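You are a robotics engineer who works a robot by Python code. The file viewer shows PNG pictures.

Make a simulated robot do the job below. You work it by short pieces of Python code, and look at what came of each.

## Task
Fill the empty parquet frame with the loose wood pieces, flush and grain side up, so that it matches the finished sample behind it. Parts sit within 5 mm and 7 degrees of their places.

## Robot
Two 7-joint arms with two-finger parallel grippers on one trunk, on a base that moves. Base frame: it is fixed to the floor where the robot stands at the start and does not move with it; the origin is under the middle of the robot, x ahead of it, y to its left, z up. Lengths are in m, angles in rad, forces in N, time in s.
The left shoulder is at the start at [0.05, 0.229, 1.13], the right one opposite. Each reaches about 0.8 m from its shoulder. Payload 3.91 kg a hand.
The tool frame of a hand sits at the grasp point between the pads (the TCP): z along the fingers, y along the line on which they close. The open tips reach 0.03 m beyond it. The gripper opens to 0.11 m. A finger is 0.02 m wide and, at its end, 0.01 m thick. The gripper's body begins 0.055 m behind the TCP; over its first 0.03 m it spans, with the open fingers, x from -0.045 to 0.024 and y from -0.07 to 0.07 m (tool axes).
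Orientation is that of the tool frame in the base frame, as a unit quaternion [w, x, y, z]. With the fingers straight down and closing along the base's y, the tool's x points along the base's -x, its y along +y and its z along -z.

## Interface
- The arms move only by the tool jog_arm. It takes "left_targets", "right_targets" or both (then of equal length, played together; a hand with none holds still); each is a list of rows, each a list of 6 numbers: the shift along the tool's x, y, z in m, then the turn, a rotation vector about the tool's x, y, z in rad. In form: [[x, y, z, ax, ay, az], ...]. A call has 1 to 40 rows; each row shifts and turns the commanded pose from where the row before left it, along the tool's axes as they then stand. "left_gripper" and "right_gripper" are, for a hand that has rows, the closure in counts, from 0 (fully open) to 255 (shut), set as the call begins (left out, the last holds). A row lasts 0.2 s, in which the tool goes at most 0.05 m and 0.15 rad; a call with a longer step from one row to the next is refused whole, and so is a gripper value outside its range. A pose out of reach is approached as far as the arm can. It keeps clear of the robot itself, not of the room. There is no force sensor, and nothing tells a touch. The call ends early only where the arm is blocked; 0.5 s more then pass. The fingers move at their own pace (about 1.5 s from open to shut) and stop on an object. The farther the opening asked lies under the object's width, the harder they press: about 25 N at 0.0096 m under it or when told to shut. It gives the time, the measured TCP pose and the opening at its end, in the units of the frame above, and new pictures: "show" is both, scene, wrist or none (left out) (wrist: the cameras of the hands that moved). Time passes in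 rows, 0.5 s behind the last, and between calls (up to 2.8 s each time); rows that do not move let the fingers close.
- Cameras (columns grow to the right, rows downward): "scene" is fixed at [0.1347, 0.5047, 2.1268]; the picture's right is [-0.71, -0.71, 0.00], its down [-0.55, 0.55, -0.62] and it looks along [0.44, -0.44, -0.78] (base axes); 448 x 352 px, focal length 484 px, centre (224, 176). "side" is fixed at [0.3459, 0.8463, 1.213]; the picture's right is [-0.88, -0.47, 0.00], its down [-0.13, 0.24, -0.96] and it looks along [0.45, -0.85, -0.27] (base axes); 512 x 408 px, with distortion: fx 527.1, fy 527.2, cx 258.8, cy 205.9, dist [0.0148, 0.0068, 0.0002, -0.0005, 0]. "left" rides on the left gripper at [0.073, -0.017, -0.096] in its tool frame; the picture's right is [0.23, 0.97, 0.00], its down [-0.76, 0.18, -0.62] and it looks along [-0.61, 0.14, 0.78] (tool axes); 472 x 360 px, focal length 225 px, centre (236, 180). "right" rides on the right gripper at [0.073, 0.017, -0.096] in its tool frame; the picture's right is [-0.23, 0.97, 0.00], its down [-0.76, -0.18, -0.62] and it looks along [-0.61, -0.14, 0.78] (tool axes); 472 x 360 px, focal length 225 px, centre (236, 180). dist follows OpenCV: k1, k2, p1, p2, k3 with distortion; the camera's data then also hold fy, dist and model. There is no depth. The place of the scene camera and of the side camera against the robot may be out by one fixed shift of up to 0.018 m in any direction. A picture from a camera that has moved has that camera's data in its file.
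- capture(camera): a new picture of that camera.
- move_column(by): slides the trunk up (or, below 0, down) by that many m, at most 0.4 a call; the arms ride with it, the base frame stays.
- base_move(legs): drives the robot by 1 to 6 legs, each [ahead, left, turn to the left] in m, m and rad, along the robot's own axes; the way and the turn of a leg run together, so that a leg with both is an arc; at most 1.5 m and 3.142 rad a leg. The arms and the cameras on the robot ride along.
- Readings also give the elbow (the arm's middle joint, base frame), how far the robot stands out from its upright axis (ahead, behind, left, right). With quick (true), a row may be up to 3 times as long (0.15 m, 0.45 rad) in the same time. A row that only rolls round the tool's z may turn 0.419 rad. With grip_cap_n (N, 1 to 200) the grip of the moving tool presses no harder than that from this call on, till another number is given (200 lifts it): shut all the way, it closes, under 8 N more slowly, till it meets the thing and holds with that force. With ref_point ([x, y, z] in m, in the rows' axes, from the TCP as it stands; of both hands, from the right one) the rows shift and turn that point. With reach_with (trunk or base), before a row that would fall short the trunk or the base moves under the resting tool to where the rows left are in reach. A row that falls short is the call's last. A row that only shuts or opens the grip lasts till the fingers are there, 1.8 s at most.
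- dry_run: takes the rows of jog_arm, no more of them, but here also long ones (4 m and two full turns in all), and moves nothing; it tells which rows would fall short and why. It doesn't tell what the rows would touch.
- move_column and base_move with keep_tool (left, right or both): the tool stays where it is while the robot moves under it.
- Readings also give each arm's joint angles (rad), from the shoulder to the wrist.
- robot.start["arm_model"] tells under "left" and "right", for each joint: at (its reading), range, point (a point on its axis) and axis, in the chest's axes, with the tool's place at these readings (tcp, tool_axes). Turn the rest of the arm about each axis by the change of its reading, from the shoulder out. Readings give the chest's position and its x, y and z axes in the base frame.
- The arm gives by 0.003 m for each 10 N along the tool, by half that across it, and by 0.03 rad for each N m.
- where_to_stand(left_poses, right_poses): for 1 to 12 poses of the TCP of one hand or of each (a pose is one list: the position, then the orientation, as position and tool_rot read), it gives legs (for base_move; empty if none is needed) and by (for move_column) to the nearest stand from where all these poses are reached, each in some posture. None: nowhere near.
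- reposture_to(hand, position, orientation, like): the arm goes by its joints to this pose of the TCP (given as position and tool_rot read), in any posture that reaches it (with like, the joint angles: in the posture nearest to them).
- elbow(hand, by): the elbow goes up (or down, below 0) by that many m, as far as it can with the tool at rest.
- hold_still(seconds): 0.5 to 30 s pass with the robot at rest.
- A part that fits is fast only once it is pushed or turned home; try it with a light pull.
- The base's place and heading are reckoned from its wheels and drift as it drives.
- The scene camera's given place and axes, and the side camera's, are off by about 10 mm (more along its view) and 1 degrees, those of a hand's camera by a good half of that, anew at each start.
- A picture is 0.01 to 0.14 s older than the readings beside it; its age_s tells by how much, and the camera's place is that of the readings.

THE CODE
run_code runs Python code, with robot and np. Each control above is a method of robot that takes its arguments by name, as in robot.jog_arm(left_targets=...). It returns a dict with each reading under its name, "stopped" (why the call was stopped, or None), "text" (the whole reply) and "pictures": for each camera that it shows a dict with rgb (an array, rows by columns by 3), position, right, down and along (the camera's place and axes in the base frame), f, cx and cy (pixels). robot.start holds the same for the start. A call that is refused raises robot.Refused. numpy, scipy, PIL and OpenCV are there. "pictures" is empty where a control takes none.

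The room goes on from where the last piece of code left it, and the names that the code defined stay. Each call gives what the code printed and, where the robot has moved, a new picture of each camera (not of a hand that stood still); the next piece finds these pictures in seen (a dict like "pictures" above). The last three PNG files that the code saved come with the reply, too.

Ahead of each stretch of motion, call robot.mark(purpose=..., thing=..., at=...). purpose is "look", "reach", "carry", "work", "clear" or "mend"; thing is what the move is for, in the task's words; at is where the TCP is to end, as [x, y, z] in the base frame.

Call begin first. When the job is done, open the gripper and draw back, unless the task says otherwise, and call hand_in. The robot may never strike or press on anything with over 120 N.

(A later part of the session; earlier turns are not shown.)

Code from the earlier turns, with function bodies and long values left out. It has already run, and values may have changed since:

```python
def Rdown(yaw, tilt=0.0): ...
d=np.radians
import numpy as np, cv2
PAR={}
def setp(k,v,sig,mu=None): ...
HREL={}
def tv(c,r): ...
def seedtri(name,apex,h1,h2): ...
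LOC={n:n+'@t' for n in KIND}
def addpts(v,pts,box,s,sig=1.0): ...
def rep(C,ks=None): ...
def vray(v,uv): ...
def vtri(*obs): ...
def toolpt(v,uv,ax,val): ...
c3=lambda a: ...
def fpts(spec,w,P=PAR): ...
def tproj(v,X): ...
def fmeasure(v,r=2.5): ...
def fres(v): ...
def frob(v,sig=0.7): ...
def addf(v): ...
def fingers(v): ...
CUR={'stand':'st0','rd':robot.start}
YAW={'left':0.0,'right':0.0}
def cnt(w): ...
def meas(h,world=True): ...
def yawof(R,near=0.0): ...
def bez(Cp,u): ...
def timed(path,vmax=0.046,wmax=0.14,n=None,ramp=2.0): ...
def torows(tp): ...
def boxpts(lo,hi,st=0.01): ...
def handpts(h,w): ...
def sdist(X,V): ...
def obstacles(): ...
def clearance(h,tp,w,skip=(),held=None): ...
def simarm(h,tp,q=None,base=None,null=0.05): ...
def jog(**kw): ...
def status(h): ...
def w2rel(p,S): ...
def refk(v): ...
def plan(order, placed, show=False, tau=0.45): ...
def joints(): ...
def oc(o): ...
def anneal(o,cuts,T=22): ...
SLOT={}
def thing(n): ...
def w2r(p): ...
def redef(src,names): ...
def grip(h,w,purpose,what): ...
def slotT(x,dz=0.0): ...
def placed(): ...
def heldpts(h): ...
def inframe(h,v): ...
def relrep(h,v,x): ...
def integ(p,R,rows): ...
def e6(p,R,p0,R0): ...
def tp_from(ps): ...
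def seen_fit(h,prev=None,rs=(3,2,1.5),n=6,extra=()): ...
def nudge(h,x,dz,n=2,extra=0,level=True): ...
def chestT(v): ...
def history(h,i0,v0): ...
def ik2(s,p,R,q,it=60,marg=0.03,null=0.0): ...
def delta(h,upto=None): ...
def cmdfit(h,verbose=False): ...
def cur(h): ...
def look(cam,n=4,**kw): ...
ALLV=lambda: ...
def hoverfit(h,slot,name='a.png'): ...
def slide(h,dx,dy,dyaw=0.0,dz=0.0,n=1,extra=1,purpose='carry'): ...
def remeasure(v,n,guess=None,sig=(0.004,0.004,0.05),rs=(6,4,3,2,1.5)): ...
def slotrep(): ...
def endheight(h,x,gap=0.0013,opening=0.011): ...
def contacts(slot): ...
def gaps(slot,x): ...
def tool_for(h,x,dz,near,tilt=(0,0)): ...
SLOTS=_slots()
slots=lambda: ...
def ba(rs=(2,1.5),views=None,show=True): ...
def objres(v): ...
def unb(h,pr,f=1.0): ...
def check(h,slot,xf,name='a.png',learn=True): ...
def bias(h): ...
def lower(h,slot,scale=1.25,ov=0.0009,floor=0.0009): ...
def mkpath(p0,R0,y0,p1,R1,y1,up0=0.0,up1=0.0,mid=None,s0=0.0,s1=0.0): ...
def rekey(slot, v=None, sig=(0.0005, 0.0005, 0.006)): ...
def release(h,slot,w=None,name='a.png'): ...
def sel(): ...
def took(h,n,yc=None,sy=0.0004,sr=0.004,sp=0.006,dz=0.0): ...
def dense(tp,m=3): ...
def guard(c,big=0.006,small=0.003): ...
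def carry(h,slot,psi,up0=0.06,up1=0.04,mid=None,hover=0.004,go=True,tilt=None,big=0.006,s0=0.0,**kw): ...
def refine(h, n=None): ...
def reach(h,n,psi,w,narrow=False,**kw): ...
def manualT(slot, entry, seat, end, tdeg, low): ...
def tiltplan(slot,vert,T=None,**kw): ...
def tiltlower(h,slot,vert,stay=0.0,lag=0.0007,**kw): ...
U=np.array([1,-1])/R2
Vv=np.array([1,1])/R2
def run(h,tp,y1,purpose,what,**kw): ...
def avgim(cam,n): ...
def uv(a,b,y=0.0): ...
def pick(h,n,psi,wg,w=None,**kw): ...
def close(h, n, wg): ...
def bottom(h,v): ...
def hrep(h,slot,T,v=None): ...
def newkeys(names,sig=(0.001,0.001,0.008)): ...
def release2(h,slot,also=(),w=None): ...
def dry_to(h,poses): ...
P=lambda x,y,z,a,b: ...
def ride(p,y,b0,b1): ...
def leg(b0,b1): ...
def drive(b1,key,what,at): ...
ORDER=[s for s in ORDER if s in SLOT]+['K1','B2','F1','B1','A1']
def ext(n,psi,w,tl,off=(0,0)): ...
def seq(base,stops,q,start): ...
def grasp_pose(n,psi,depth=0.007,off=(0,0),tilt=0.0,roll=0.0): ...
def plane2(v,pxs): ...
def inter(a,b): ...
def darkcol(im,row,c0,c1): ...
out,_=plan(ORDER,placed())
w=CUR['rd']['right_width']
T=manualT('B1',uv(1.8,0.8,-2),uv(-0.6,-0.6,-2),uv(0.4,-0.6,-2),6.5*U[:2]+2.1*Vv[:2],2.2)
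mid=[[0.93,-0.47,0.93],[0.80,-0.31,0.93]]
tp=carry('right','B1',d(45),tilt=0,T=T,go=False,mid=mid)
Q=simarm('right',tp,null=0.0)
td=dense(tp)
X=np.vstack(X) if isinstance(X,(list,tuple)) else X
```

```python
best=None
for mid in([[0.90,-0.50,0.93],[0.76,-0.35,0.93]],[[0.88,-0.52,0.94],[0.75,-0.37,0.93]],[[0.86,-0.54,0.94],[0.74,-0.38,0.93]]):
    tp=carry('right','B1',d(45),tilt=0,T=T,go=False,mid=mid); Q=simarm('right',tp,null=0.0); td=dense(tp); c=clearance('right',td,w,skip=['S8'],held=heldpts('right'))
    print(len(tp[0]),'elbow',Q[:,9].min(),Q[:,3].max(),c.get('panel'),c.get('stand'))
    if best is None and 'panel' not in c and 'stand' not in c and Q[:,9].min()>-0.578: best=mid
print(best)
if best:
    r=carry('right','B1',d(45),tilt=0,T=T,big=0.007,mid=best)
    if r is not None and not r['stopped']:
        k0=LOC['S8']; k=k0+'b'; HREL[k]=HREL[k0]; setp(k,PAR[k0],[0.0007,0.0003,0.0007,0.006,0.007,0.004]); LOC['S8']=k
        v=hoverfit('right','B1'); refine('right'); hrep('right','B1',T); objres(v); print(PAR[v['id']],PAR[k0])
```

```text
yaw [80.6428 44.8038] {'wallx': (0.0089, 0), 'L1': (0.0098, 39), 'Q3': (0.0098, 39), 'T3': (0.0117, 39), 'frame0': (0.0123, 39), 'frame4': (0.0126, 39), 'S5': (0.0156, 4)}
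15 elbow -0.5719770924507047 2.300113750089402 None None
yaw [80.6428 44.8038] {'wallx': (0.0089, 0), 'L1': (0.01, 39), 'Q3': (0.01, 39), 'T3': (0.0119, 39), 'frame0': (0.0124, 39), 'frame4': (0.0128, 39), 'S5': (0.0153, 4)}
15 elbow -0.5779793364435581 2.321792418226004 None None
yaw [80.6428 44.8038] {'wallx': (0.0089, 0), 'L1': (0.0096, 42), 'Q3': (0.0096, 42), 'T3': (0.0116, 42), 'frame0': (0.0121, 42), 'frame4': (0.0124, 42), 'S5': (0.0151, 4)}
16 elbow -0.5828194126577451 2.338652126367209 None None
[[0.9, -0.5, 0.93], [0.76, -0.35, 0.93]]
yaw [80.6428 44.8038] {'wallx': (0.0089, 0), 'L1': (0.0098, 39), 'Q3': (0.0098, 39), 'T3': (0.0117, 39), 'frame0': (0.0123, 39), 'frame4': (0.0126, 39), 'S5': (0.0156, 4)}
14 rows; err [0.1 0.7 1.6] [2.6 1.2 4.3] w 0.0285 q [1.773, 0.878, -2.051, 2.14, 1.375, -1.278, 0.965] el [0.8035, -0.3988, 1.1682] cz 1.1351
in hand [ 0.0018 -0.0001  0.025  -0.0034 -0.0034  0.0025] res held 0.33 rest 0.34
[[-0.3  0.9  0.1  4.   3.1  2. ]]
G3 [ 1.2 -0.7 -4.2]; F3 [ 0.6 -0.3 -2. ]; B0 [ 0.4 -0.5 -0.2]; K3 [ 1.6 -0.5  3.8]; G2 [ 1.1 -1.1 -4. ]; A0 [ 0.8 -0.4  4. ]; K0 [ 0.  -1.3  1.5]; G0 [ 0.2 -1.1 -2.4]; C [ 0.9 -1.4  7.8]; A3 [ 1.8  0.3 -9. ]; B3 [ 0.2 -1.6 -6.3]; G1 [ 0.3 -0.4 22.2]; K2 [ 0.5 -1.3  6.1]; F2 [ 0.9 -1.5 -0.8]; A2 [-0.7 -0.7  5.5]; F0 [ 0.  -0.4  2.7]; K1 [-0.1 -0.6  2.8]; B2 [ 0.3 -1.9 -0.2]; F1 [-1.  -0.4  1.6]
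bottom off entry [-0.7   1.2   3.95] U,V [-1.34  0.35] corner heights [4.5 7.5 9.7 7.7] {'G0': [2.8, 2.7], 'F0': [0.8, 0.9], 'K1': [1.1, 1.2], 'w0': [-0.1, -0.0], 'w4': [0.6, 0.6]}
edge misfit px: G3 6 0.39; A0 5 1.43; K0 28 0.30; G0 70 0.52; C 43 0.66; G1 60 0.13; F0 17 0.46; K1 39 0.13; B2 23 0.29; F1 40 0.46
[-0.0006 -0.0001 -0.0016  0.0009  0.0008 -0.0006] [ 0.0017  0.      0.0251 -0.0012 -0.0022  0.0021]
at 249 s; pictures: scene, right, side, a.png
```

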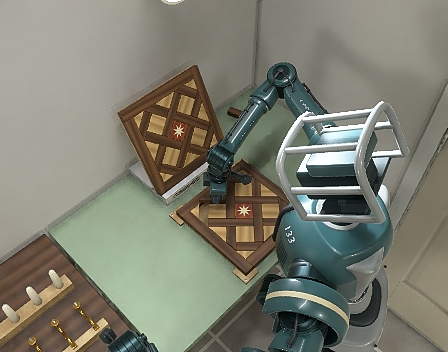

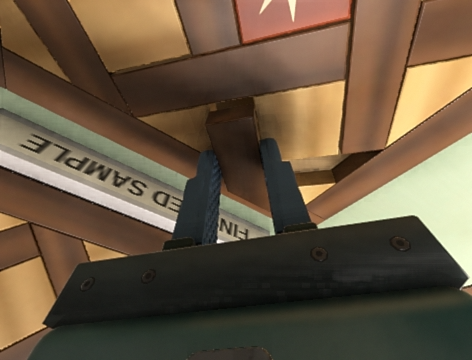

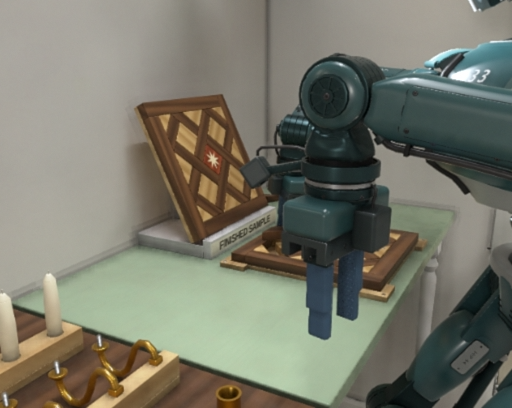

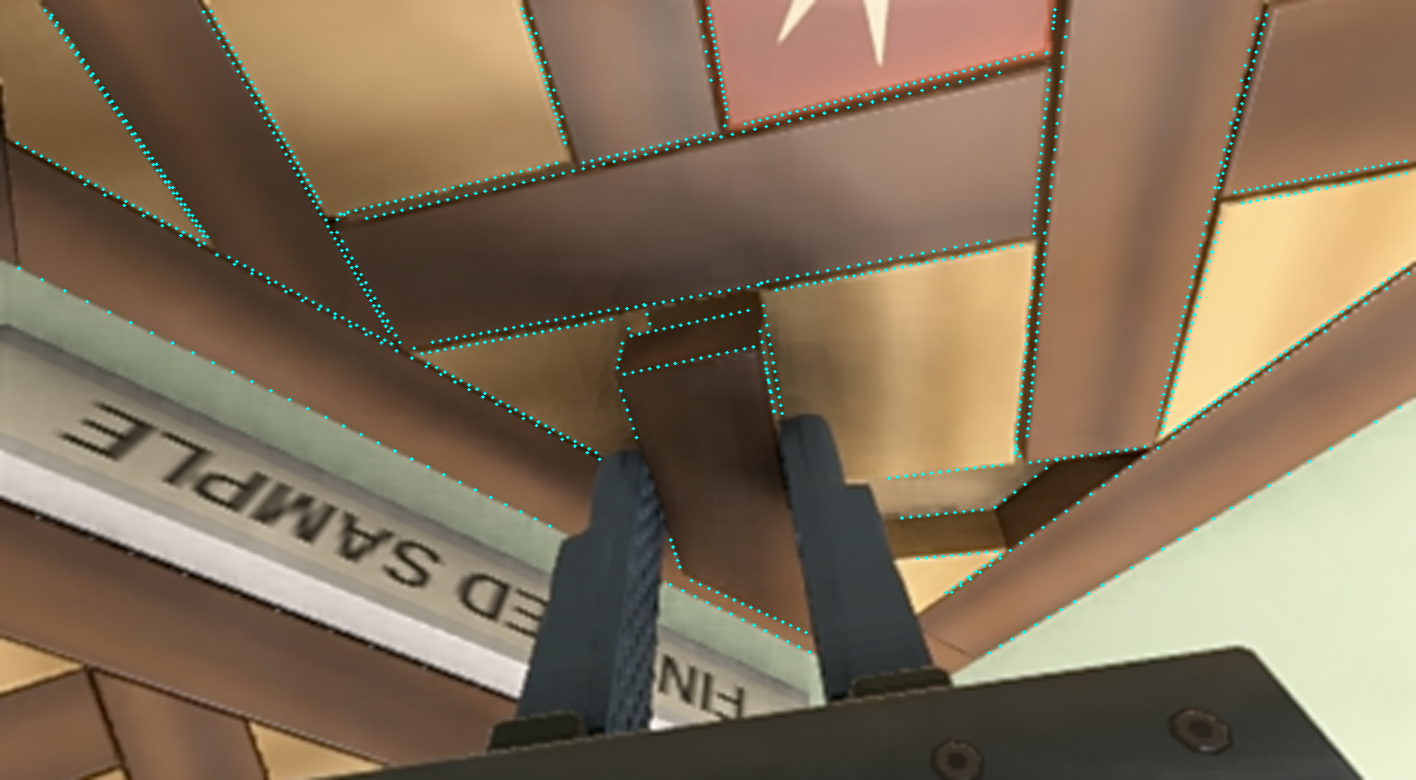

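```python
T=manualT('B1',uv(2.3,0.8,-3),uv(-0.5,-0.5,-3),uv(0.4,-0.5,-3),6.8*U[:2]+2.2*Vv[:2],2.2)
xf=tiltlower('right','B1',0,lag=0.0001,T=T); e=check('right','B1',xf)
```

```text
corner heights [-2.2  1.3  3.4  1.1]
   x1 {'G0': [2.4, 2.4], 'F0': [-1.1, -0.8], 'K1': [2.8, 3.1], 'w0': [-1.2, -1.3], 'w4': [0.9, 0.9]}
   x2 {'G0': [1.1, 1.1], 'F0': [1.7, 2.0], 'K1': [0.0, 0.3], 'w0': [1.7, 1.6], 'w4': [2.2, 2.2]}
   xf {'G0': [1.1, 1.1], 'F0': [0.8, 1.1], 'K1': [0.9, 1.2], 'w0': [1.0, 0.9], 'w4': [2.2, 2.2]}
end height 0.0084
10 rows; err [-1.4  1.9  1.3] [-2.2  1.5 -1.1] w 0.0285 q [1.717, 0.92, -2.039, 2.075, 1.45, -1.204, 0.85] el [0.8002, -0.4147, 1.154] cz 1.1351
res held 0.35 rest 0.38
piece off target mm/mrad [-0.24  0.36 -2.09] above floor 8.45 tilt [2.1 1.1]
[[-0.2  0.3  0.2 -1.   1.7 -2. ]]
{'G0': [1.2, 1.2], 'F0': [1.1, 1.5], 'K1': [0.4, 0.9], 'w0': [1.3, 1.1], 'w4': [2.0, 2.0]}
at 251 s; pictures: scene, right, side, a.png
```

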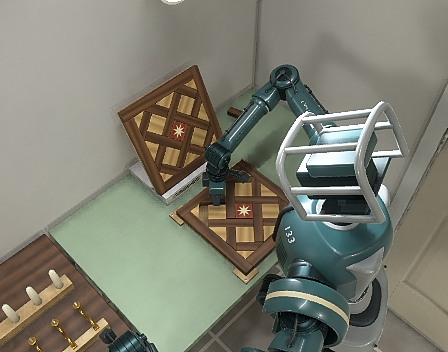

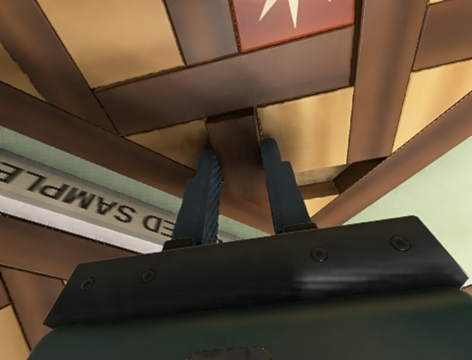

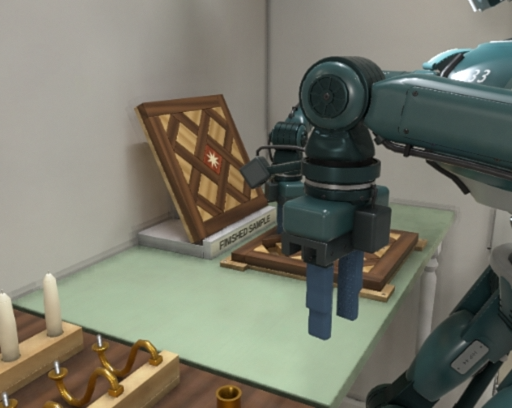

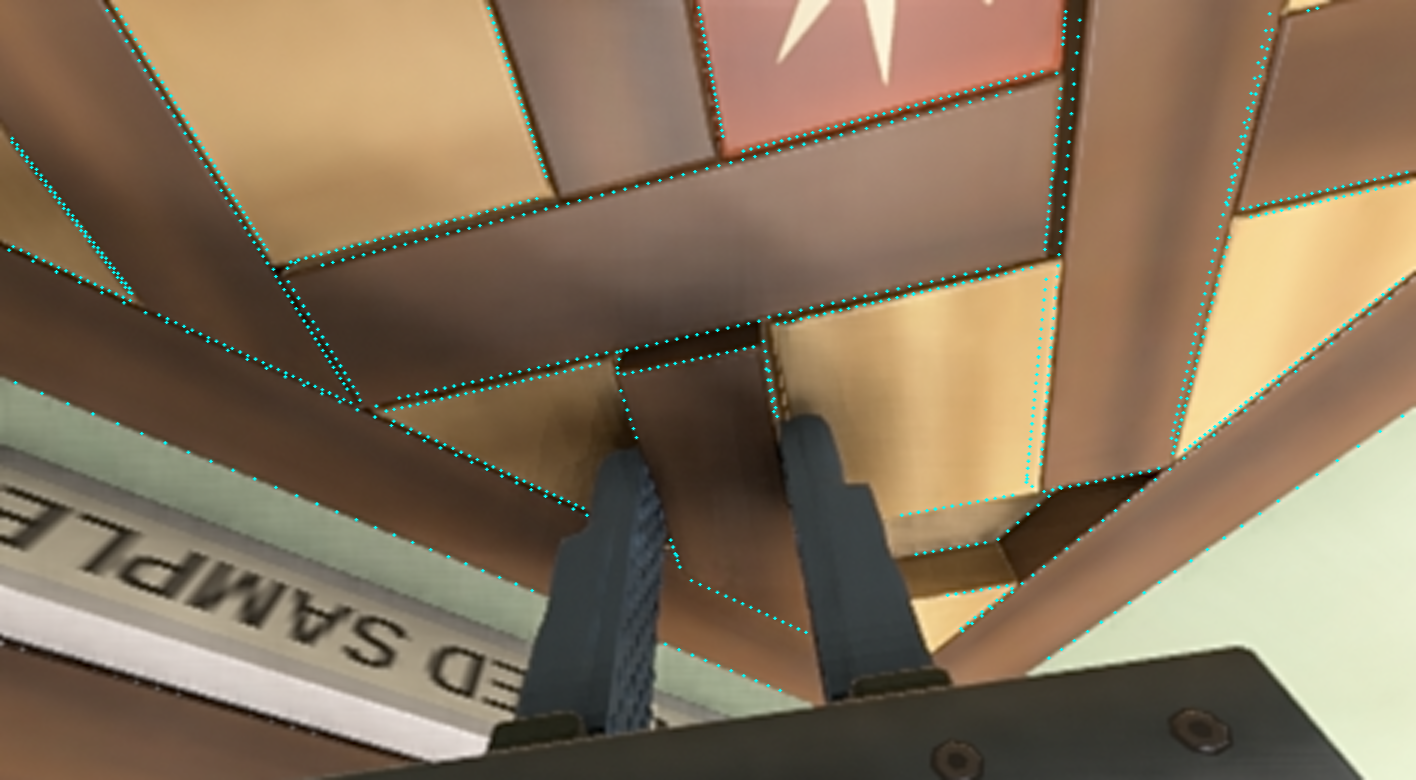

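```python
for s,g in(('K1',np.r_[-2.0e-3*U[:2],0.005]),('G1',np.r_[-0.8e-3*U[:2],-0.004])):
    n=SLOT[s]; k=n+'@f%dq'%len(PAR); setp(k,PAR[LOC[n]]+g,[0.001,0.001,0.01]); LOC[n]=k
v=release2('right','B1',also=('G1','F1','B2'))
out,_=plan(ORDER,placed()); print({k:round(float(out[k][2]),2) for k in out})
for s in('A1',): print(s,gaps(s,SLOTS[s][1]),np.round((out[s][1]-SLOTS[s][1])*1000,1)); print([(c['o'],np.round(c['n'],2).tolist(),np.round(c['r']).tolist()) for c in contacts(s)])
```

```text
t 251.8 w 0.0385 [0.811, -0.1269, 0.8618]
B1 moved on release [-0.25 -0.16  2.13]
edge misfit px: A0 9 0.61; K0 54 0.44; G0 87 0.16; C 63 0.56; G1 31 0.20; F0 9 0.20; K1 34 0.22; F1 5 0.37; B1 11 0.25
G3 [ 1.2 -0.7 -4.2]; F3 [ 0.6 -0.3 -2. ]; B0 [ 0.4 -0.5 -0.2]; K3 [ 1.6 -0.5  3.8]; G2 [ 1.1 -1.1 -4. ]; A0 [ 0.8 -0.4  4. ]; K0 [ 0.  -1.3  1.5]; G0 [ 0.2 -0.7  0.9]; C [ 0.9 -1.4  7.8]; A3 [ 1.8  0.3 -9. ]; B3 [ 0.2 -1.6 -6.3]; G1 [-0.8  0.2 14.9]; K2 [ 0.5 -1.3  6.1]; F2 [ 0.9 -1.5 -0.8]; A2 [-0.7 -0.7  5.5]; F0 [-0.3 -0.7  2.4]; K1 [-1.2  0.7  5.6]; B2 [ 0.1 -1.5 -0. ]; F1 [-1.4 -0.3  3. ]; B1 [-0.6 -0.4 -3. ]
{'A1': 0.99}
A1 {'G1': [1.2, 1.6], 'K1': [1.2, 1.5], 'B1': [1.0, 1.1], 'F1': [2.9, 2.9], 'w0': [1.2, 1.2], 'w1': [1.0, 1.0], 'w4': [1.0, 1.0]} [-0.1  0.   0.4]
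[('G1', [-0.71, -0.71], [-31.0, 9.0]), ('G1', [-0.71, -0.71], [-51.0, 29.0]), ('K1', [-0.71, -0.71], [8.0, -30.0]), ('K1', [-0.71, -0.71], [-30.0, 8.0]), ('B1', [0.71, -0.71], [9.0, -30.0]), ('B1', [0.71, -0.71], [29.0, -10.0]), ('F1', [-0.71, -0.71], [-50.0, 30.0]), ('F1', [-0.71, -0.71], [-52.0, 31.0]), ('w0', [1.0, -0.0], [30.0, -9.0]), ('w0', [1.0, -0.0], [30.0, -9.0]), ('w1', [0.0, 1.0], [-9.0, 30.0]), ('w1', [0.0, 1.0], [-50.0, 30.0]), ('w4', [0.71, 0.71], [30.0, -9.0]), ('w4', [0.71, 0.71], [-9.0, 30.0])]
at 252 s; pictures: scene, right, side, a.png
```

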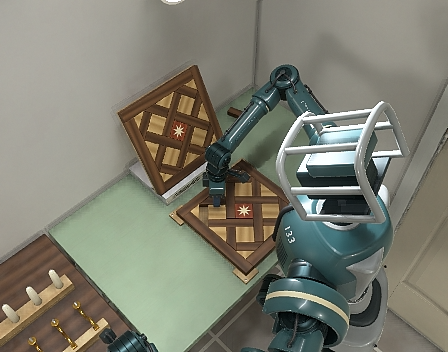

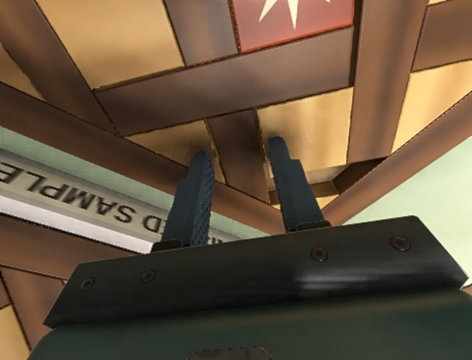

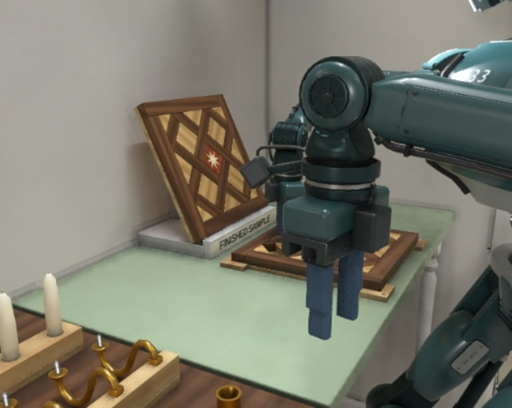

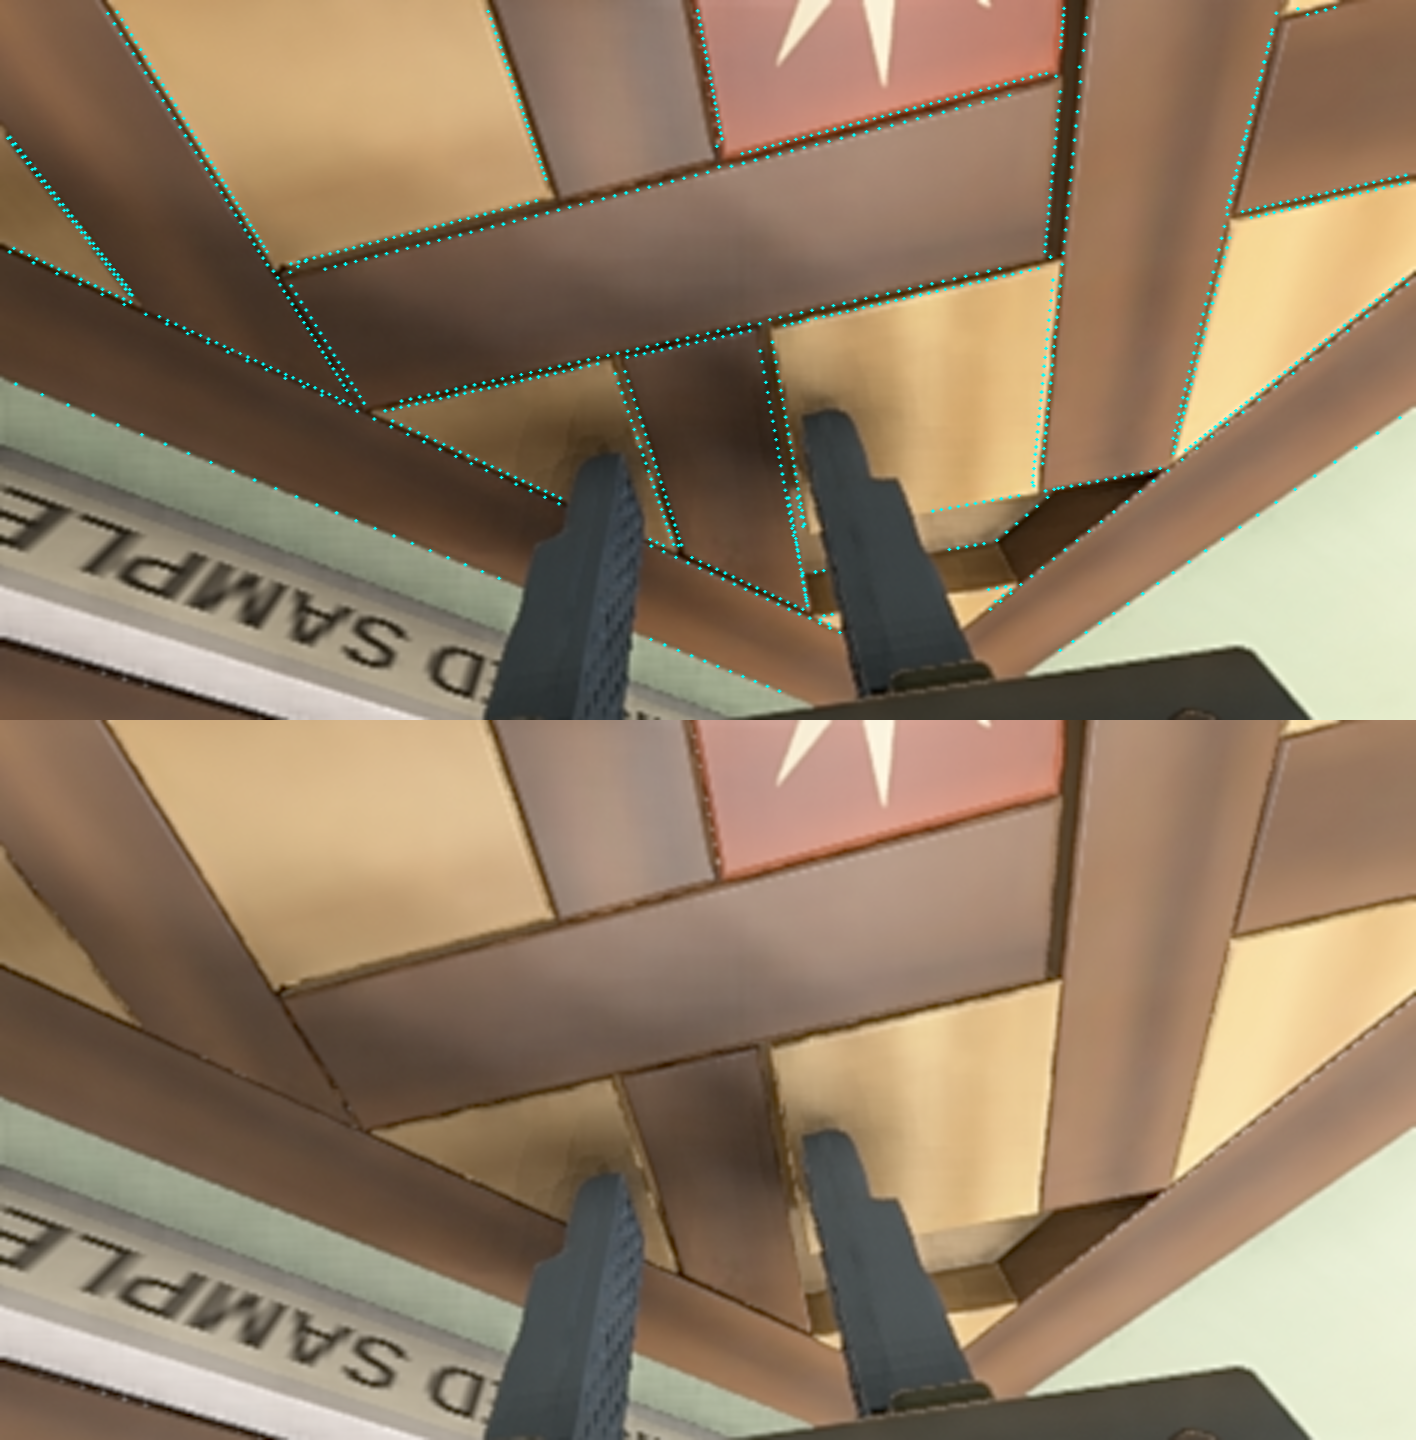

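```python
best=None
for mid in([[0.82,-0.42,0.93]],[[0.79,-0.44,0.93]],[[0.78,-0.33,0.93],[0.90,-0.48,0.93]]):
    tp=reach('right','S5',d(15.8),0.046,mid=mid,off=(-0.006,0),tilt=d(2),go=False); Q=simarm('right',tp,null=0.0); c=clearance('right',dense(tp),0.046)
    print(len(tp[0]),'elbow',Q[:,9].min(),Q[:,3].max(),c.get('panel'),c.get('stand'),c.get('wallx'))
    if best is None and 'panel' not in c and 'stand' not in c and Q[:,9].min()>-0.578: best=mid
if best: v=pick('right','S5',d(15.8),0.020,w=0.046,mid=best,off=(-0.006,0),tilt=d(2),big=0.012)
```

```text
yaw [44.8038 15.8452] {'S5': (0.0084, 32)}
15 elbow -0.5563996797852427 2.157342247409166 None None None
yaw [44.8038 15.8452] {'S5': (0.0084, 32)}
15 elbow -0.5623407470224927 2.182420986684954 None None None
yaw [44.8038 15.8452] {'S5': (0.0084, 32)}
15 elbow -0.5689028185179096 2.210213569872028 None None None
yaw [44.8038 15.8452] {'S5': (0.0084, 32)}
14 rows; err [-3.1 -0.9  0. ] [-0.9  0.4  2.6] w 0.0464 q [1.573, 1.197, -2.016, 0.878, 1.873, -1.201, -0.18] el [0.7616, -0.4894, 1.123] cz 1.1362
off grasp (tool axes) [ 2.8  0.5 -1. ] [ 0.   0.4 -2.5] res 0.25
piece refit [ 0.4 -0.1 -9.4]
t 255.8 w 0.0282 [1.0509, -0.4765, 0.8436]
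in hand [-0.0105  0.0001  0.0272 -0.0009  0.004   0.0016] from [-0.0095 -0.      0.0271] +- [0.0002 0.0001 0.0003 0.0038 0.0047 0.0026]
res 0.22
at 256 s; pictures: scene, right, side, b.png
```

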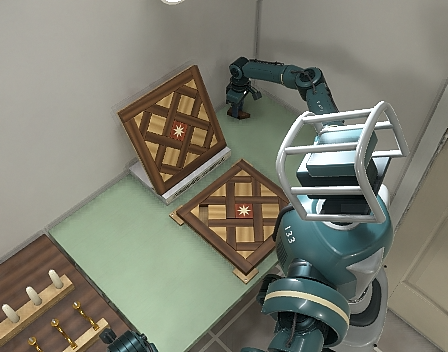

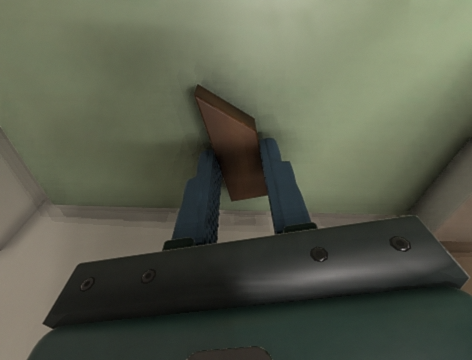

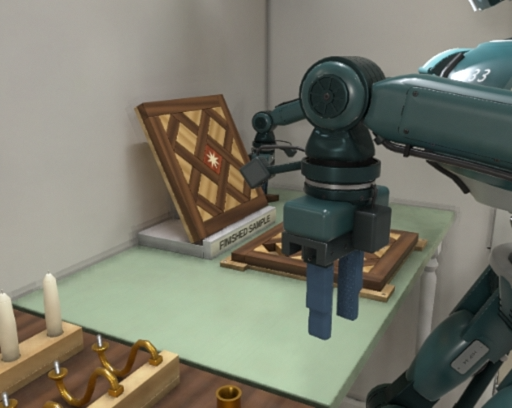

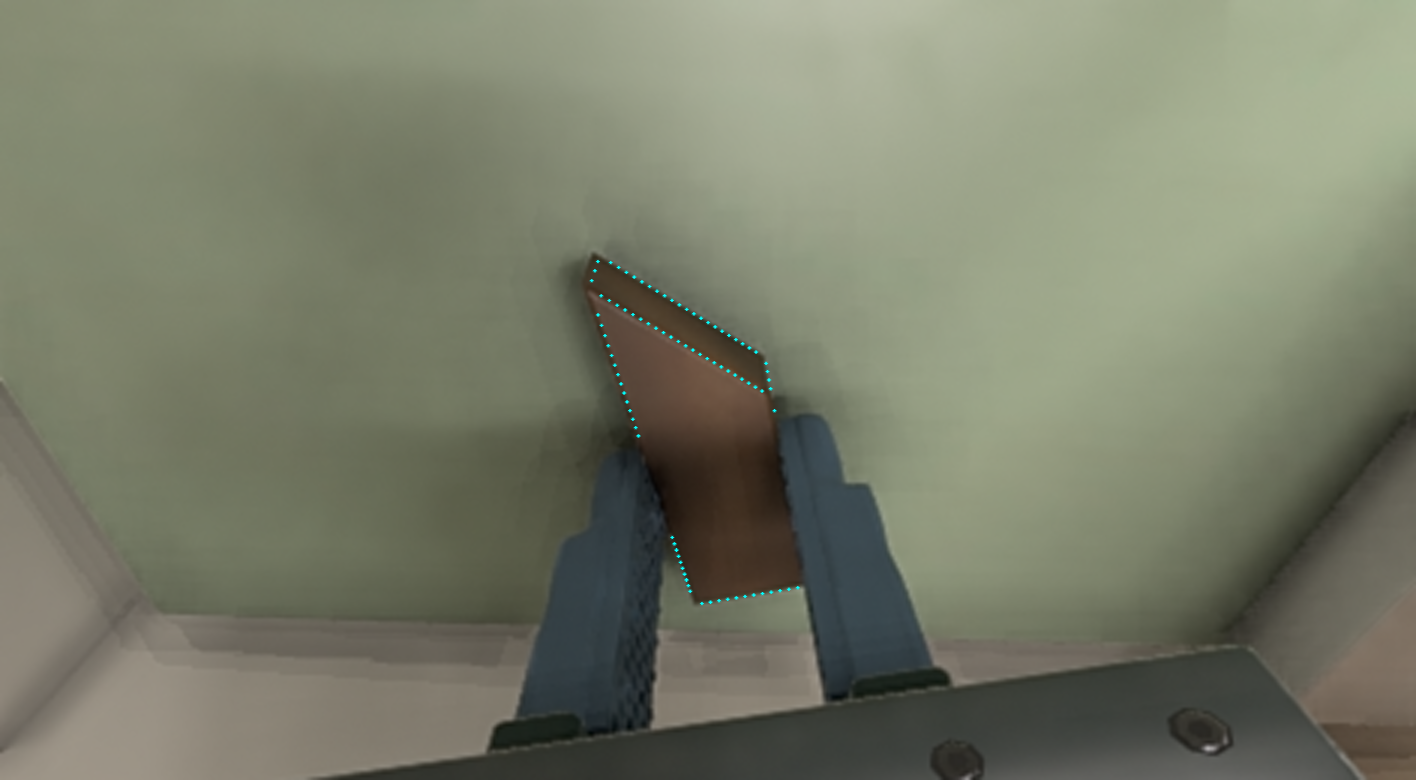

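```python
T=manualT('A1',uv(-1.6,1.6,1),uv(0.5,-0.8,1),uv(0.0,-0.1,1),6.6*Vv[:2]-2.2*U[:2],2.2)
best=None
for mid in([[0.82,-0.42,0.93]],[[0.79,-0.44,0.93]],[[0.90,-0.48,0.93],[0.78,-0.33,0.93]]):
    tp=carry('right','A1',d(-45),tilt=0,T=T,go=False,mid=mid); Q=simarm('right',tp,null=0.0); c=clearance('right',dense(tp),0.03,skip=['S5'],held=heldpts('right'))
    print(len(tp[0]),'elbow',Q[:,9].min(),np.round(Q[-1],2),c.get('panel'),c.get('stand'))
    if best is None and 'panel' not in c and 'stand' not in c and Q[:,9].min()>-0.578: best=mid
if best:
    r=carry('right','A1',d(-45),tilt=0,T=T,big=0.012,mid=best)
    if r is not None and not r['stopped']:
        v=hoverfit('right','A1'); refine('right'); hrep('right','A1',T); objres(v); print(PAR[v['id']],gaps('A1',SLOTS['A1'][1]))
```

```text
corner heights [-2.2  1.2  3.3  1.1]
   x1 {'G1': [2.8, 3.2], 'K1': [2.8, 3.1], 'B1': [2.6, 2.7], 'F1': [4.4, 4.4], 'w0': [1.2, 1.2], 'w1': [-1.3, -1.2], 'w4': [-0.6, -0.6]}
   x2 {'G1': [0.4, 0.8], 'K1': [0.4, 0.7], 'B1': [0.5, 0.6], 'F1': [2.0, 2.0], 'w0': [1.4, 1.4], 'w1': [1.9, 2.0], 'w4': [1.8, 1.8]}
   xf {'G1': [1.1, 1.5], 'K1': [1.1, 1.4], 'B1': [1.0, 1.1], 'F1': [2.7, 2.7], 'w0': [1.3, 1.3], 'w1': [1.1, 1.1], 'w4': [1.1, 1.1]}
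yaw [ 15.8452 -45.0546] {'Q3': (0.0096, 45), 'S8': (0.0096, 45), 'frame0': (0.0114, 45), 'frame4': (0.0115, 45), 'L4': (0.0115, 45), 'frame1': (0.0122, 45), 'T4': (0.0125, 45), 'panel': (0.0159, 20)}
17 elbow -0.5547254305229279 [ 1.72  0.74 -1.98  2.04  1.43 -1.19  2.58  0.    0.82 -0.36  1.16] (0.0159, 21) None
yaw [ 15.8452 -45.0546] {'Q3': (0.0097, 45), 'S8': (0.0097, 45), 'frame0': (0.0114, 45), 'L4': (0.0115, 45), 'frame4': (0.0116, 45), 'frame1': (0.0122, 45), 'T4': (0.0126, 45)}
17 elbow -0.5604498584350374 [ 1.72  0.74 -1.98  2.04  1.43 -1.19  2.58  0.    0.82 -0.36  1.16] None None
yaw [ 15.8452 -45.0546] {'Q3': (0.0098, 45), 'S8': (0.0098, 45), 'frame0': (0.0116, 45), 'L4': (0.0117, 45), 'frame4': (0.0118, 45), 'frame1': (0.0124, 45), 'T4': (0.0127, 45)}
17 elbow -0.5688933797846056 [ 1.72  0.74 -1.98  2.04  1.43 -1.18  2.58  0.    0.82 -0.36  1.17] None None
yaw [ 15.8452 -45.0546] {'Q3': (0.0097, 45), 'S8': (0.0097, 45), 'frame0': (0.0114, 45), 'L4': (0.0115, 45), 'frame4': (0.0116, 45), 'frame1': (0.0122, 45), 'T4': (0.0126, 45)}
16 rows; err [-0.8  0.4  1.1] [4.7 0.1 1.2] w 0.0282 q [1.686, 0.754, -1.946, 2.04, 1.412, -1.201, 2.567] el [0.8165, -0.3623, 1.1598] cz 1.1385
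in hand [-0.0104  0.0001  0.0271 -0.0006  0.0038 -0.0003] res held 0.36 rest 0.40
[[0.  0.  0.  4.1 0.8 1.6]]
G3 [ 1.2 -0.7 -4.1]; F3 [ 0.6 -0.3 -2. ]; B0 [ 0.4 -0.5 -0.2]; K3 [ 1.6 -0.5  4.2]; G2 [ 1.1 -1.1 -1.6]; A0 [ 0.8 -0.4  4. ]; K0 [-0.  -1.3  2. ]; G0 [ 0.2 -0.7  1.6]; C [ 1.  -1.2  8.8]; A3 [ 1.8  0.3 -9. ]; B3 [ 0.2 -1.6 -6.3]; G1 [-0.9  0.2  9.6]; K2 [ 0.5 -1.4  5. ]; F2 [ 0.9 -1.5 -0.8]; A2 [-0.7 -0.7  5.5]; F0 [-0.2 -0.6  2.4]; K1 [-1.3  0.7  6. ]; B2 [ 0.2 -1.9  2. ]; F1 [-1.6 -0.3  4. ]; B1 [-0.6 -0.4 -2.8]
bottom off entry [-0.16  0.29  5.69] U,V [-0.32  0.1 ] corner heights [3.3 6.7 9.  6.8] {'G1': [2.9, 2.9], 'K1': [3.1, 3.1], 'B1': [2.8, 3.0], 'F1': [4.3, 4.3], 'w0': [1.3, 1.3], 'w1': [-1.5, -1.2], 'w4': [-0.9, -0.5]}
edge misfit px: G0 15 0.16; C 28 0.17; G1 40 0.12; K1 5 0.72; F1 40 0.17
[ 0.0002 -0.0003 -0.0015  0.0001 -0.0005 -0.0004] {'G1': [1.3, 1.6], 'K1': [1.2, 1.6], 'B1': [1.0, 1.0], 'F1': [3.0, 3.0], 'w0': [1.2, 1.2], 'w1': [1.0, 1.0], 'w4': [1.0, 1.0]}
at 259 s; pictures: scene, right, side, a.png
```

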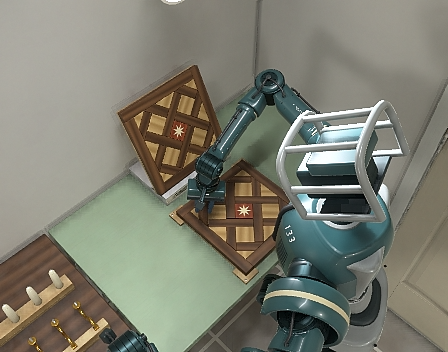

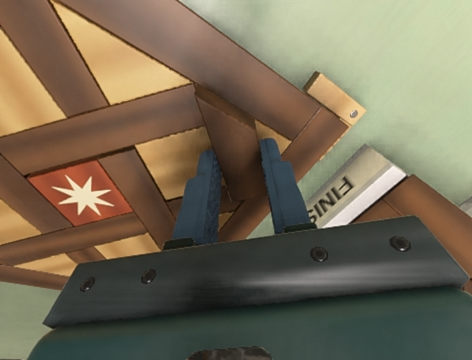

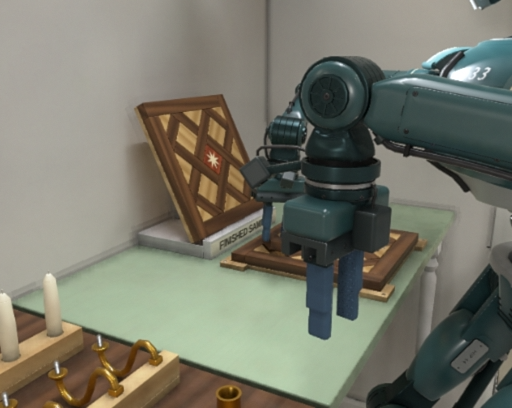

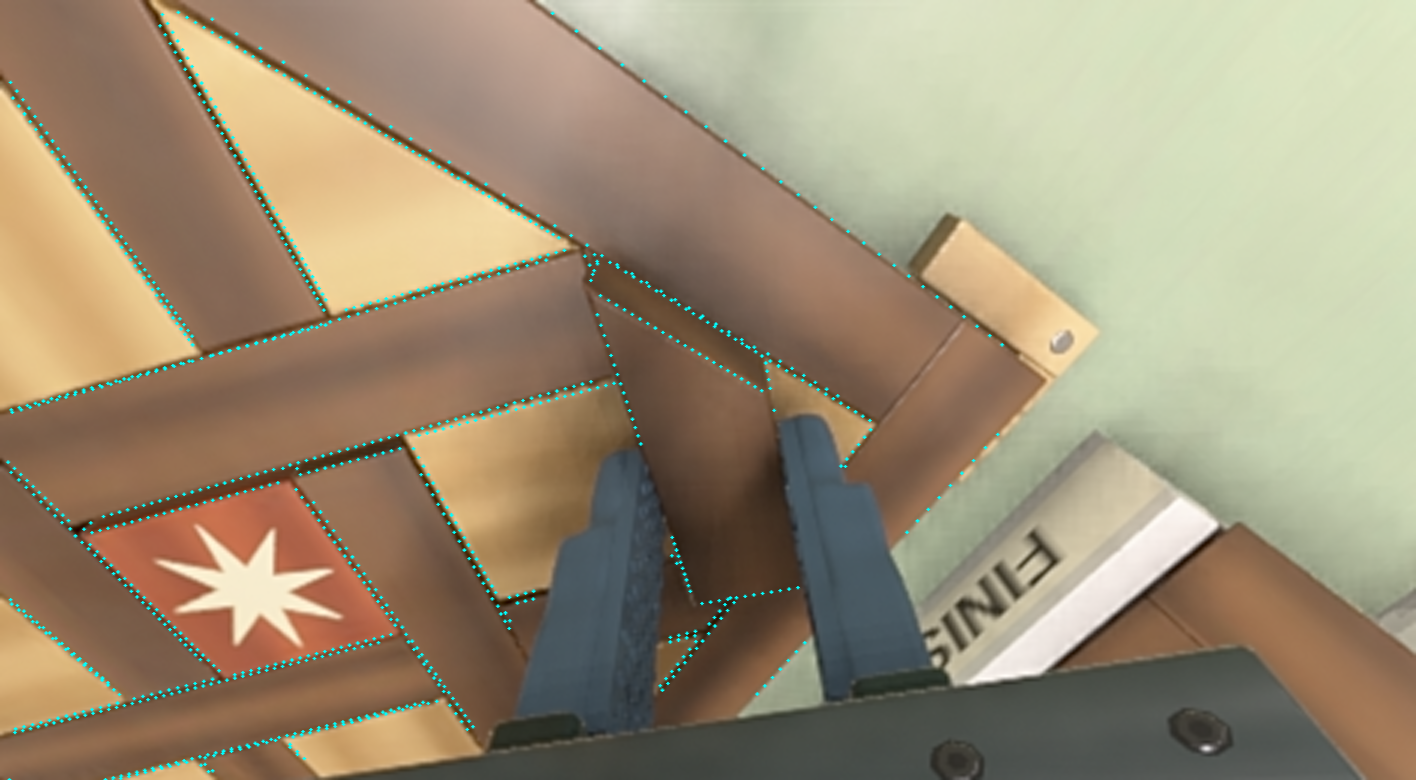

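```python
T=manualT('A1',uv(-1.4,1.4,0),uv(0.4,-0.8,0),uv(0.1,-0.3,0),6.6*Vv[:2]-2.2*U[:2],2.2)
xf=tiltlower('right','A1',0,lag=0.0001,T=T); e=check('right','A1',xf)
```

```text
corner heights [-2.2  1.2  3.3  1.1]
   x1 {'G1': [2.7, 3.0], 'K1': [2.6, 3.0], 'B1': [2.4, 2.4], 'F1': [4.4, 4.4], 'w0': [1.2, 1.2], 'w1': [-1.0, -1.0], 'w4': [-0.4, -0.4]}
   x2 {'G1': [0.5, 0.8], 'K1': [0.4, 0.8], 'B1': [0.6, 0.6], 'F1': [2.2, 2.2], 'w0': [1.5, 1.5], 'w1': [1.8, 1.8], 'w4': [1.8, 1.8]}
   xf {'G1': [1.0, 1.3], 'K1': [0.9, 1.3], 'B1': [0.9, 0.9], 'F1': [2.7, 2.7], 'w0': [1.3, 1.3], 'w1': [1.3, 1.3], 'w4': [1.3, 1.3]}
end height 0.0067
10 rows; err [-1.7  0.   1.4] [-0.9 -0.3  3.2] w 0.0282 q [1.649, 0.668, -1.957, 1.93, 1.487, -1.267, 2.524] el [0.8235, -0.3348, 1.1521] cz 1.1385
res held 0.40 rest 0.40
piece off target mm/mrad [-1.42 -0.12  1.7 ] above floor 6.59 tilt [ 0.1 -0.3]
[[-1.2 -0.1 -0.1  0.3  0.1  1.2]]
{'G1': [-0.1, 0.1], 'K1': [-0.1, 0.1], 'B1': [1.7, 1.9], 'F1': [1.5, 1.5], 'w0': [2.8, 2.8], 'w1': [1.4, 1.5], 'w4': [2.3, 2.4]}
at 262 s; pictures: scene, right, side, a.png
```

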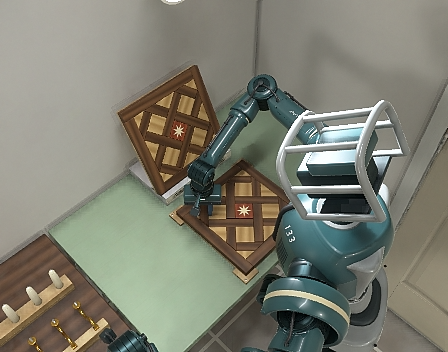

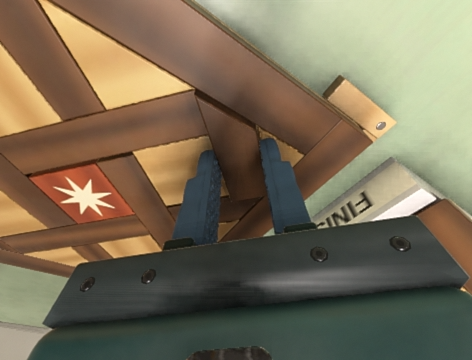

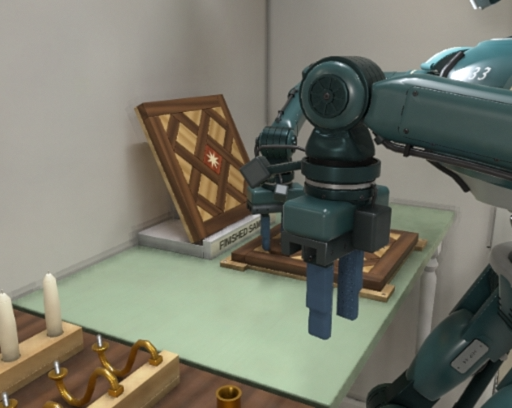

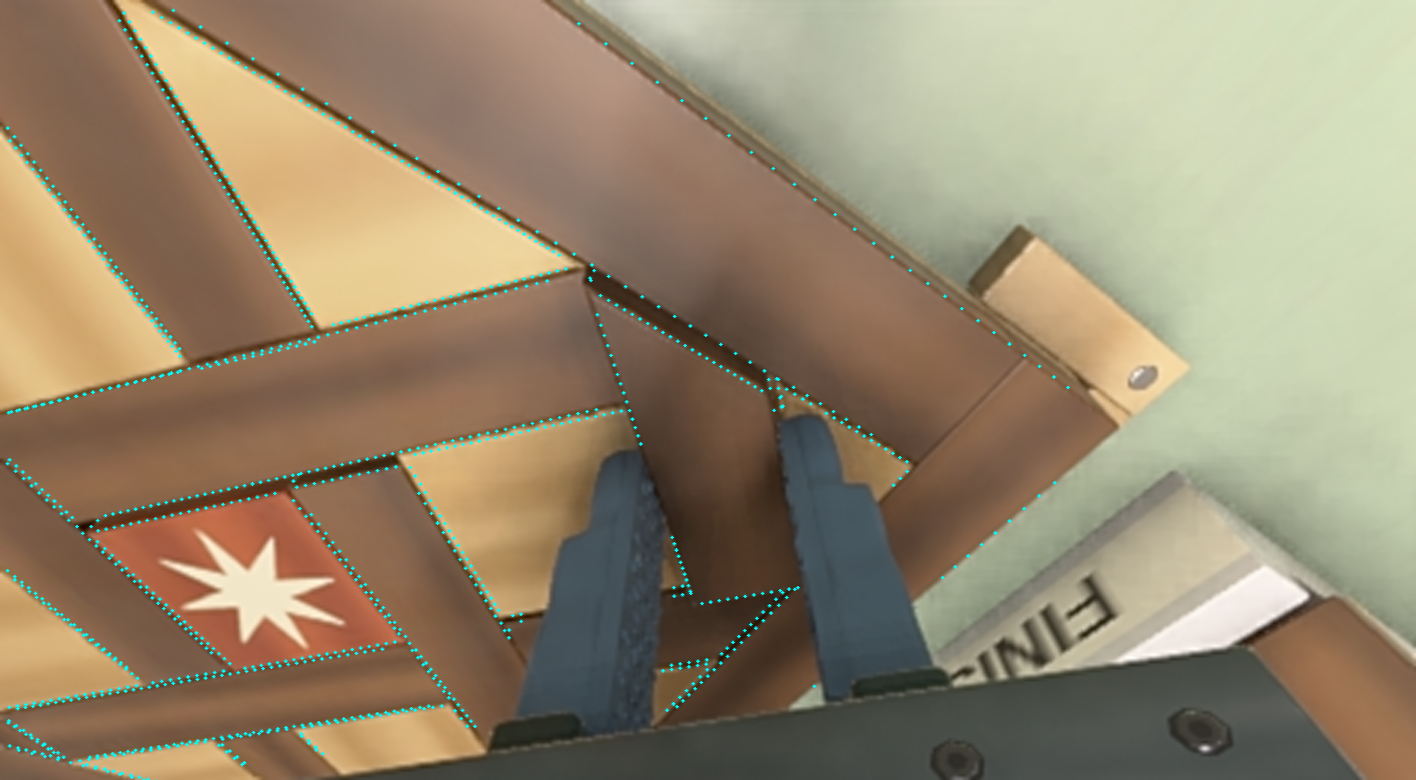

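```python
v=release2('right','A1',also=('G0','F0'))
pE=np.array([0.82,-0.33,1.04]); yE=d(70)
tpE=timed(mkpath(*cur('right'),YAW['right'],pE,Rdown(yE),yE,0.08,0.0),ramp=2.5); td=dense(tpE); print(len(tpE[0]),clearance('right',(td[0][4:],td[1][4:]),0.08)); Q=simarm('right',tpE,null=0.0); print(np.round(Q[-1],2),Q[:,9].min()); print(np.round(tpE[0][:5],3)); print(robot.dry_run(right_targets=torows(tpE))['text'])
```

```text
t 262.2 w 0.0382 [0.8026, -0.0588, 0.8611]
A1 moved on release [0.2 0.6 0.3]
edge misfit px: G0 14 0.20; C 25 0.12; G1 39 0.21; B2 28 0.14; F1 51 0.87; A1 15 0.79
G3 [ 1.2 -0.7 -4.1]; F3 [ 0.6 -0.3 -2. ]; B0 [ 0.4 -0.5 -0.2]; K3 [ 1.6 -0.5  4.2]; G2 [ 1.1 -1.1 -1.6]; A0 [ 0.8 -0.4  4. ]; K0 [-0.  -1.3  2. ]; G0 [ 0.1 -0.3  0.8]; C [ 1.  -1.2  8.8]; A3 [ 1.8  0.3 -9. ]; B3 [ 0.2 -1.6 -6.3]; G1 [-1.1  0.9  6.7]; K2 [ 0.5 -1.4  5. ]; F2 [ 0.9 -1.5 -0.8]; A2 [-0.7 -0.7  5.5]; F0 [-0.2 -0.6  2.4]; K1 [-1.7  0.7  6.4]; B2 [ 0.2 -1.9  2. ]; F1 [-1.7  0.4  3.8]; B1 [-0.7 -0.1 -2.4]; A1 [-1.4  0.2  2. ]
19 {}
[ 2.08  1.62 -1.74  2.17  1.75 -1.87 -0.17  0.    0.66 -0.57  1.14] -0.5687098578915584
[[ 0.802 -0.06   0.861]
 [ 0.802 -0.06   0.871]
 [ 0.802 -0.063  0.897]
 [ 0.803 -0.079  0.924]
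 [ 0.804 -0.097  0.939]]
every row is in reach
at 262 s; pictures: scene, right, side, a.png
```

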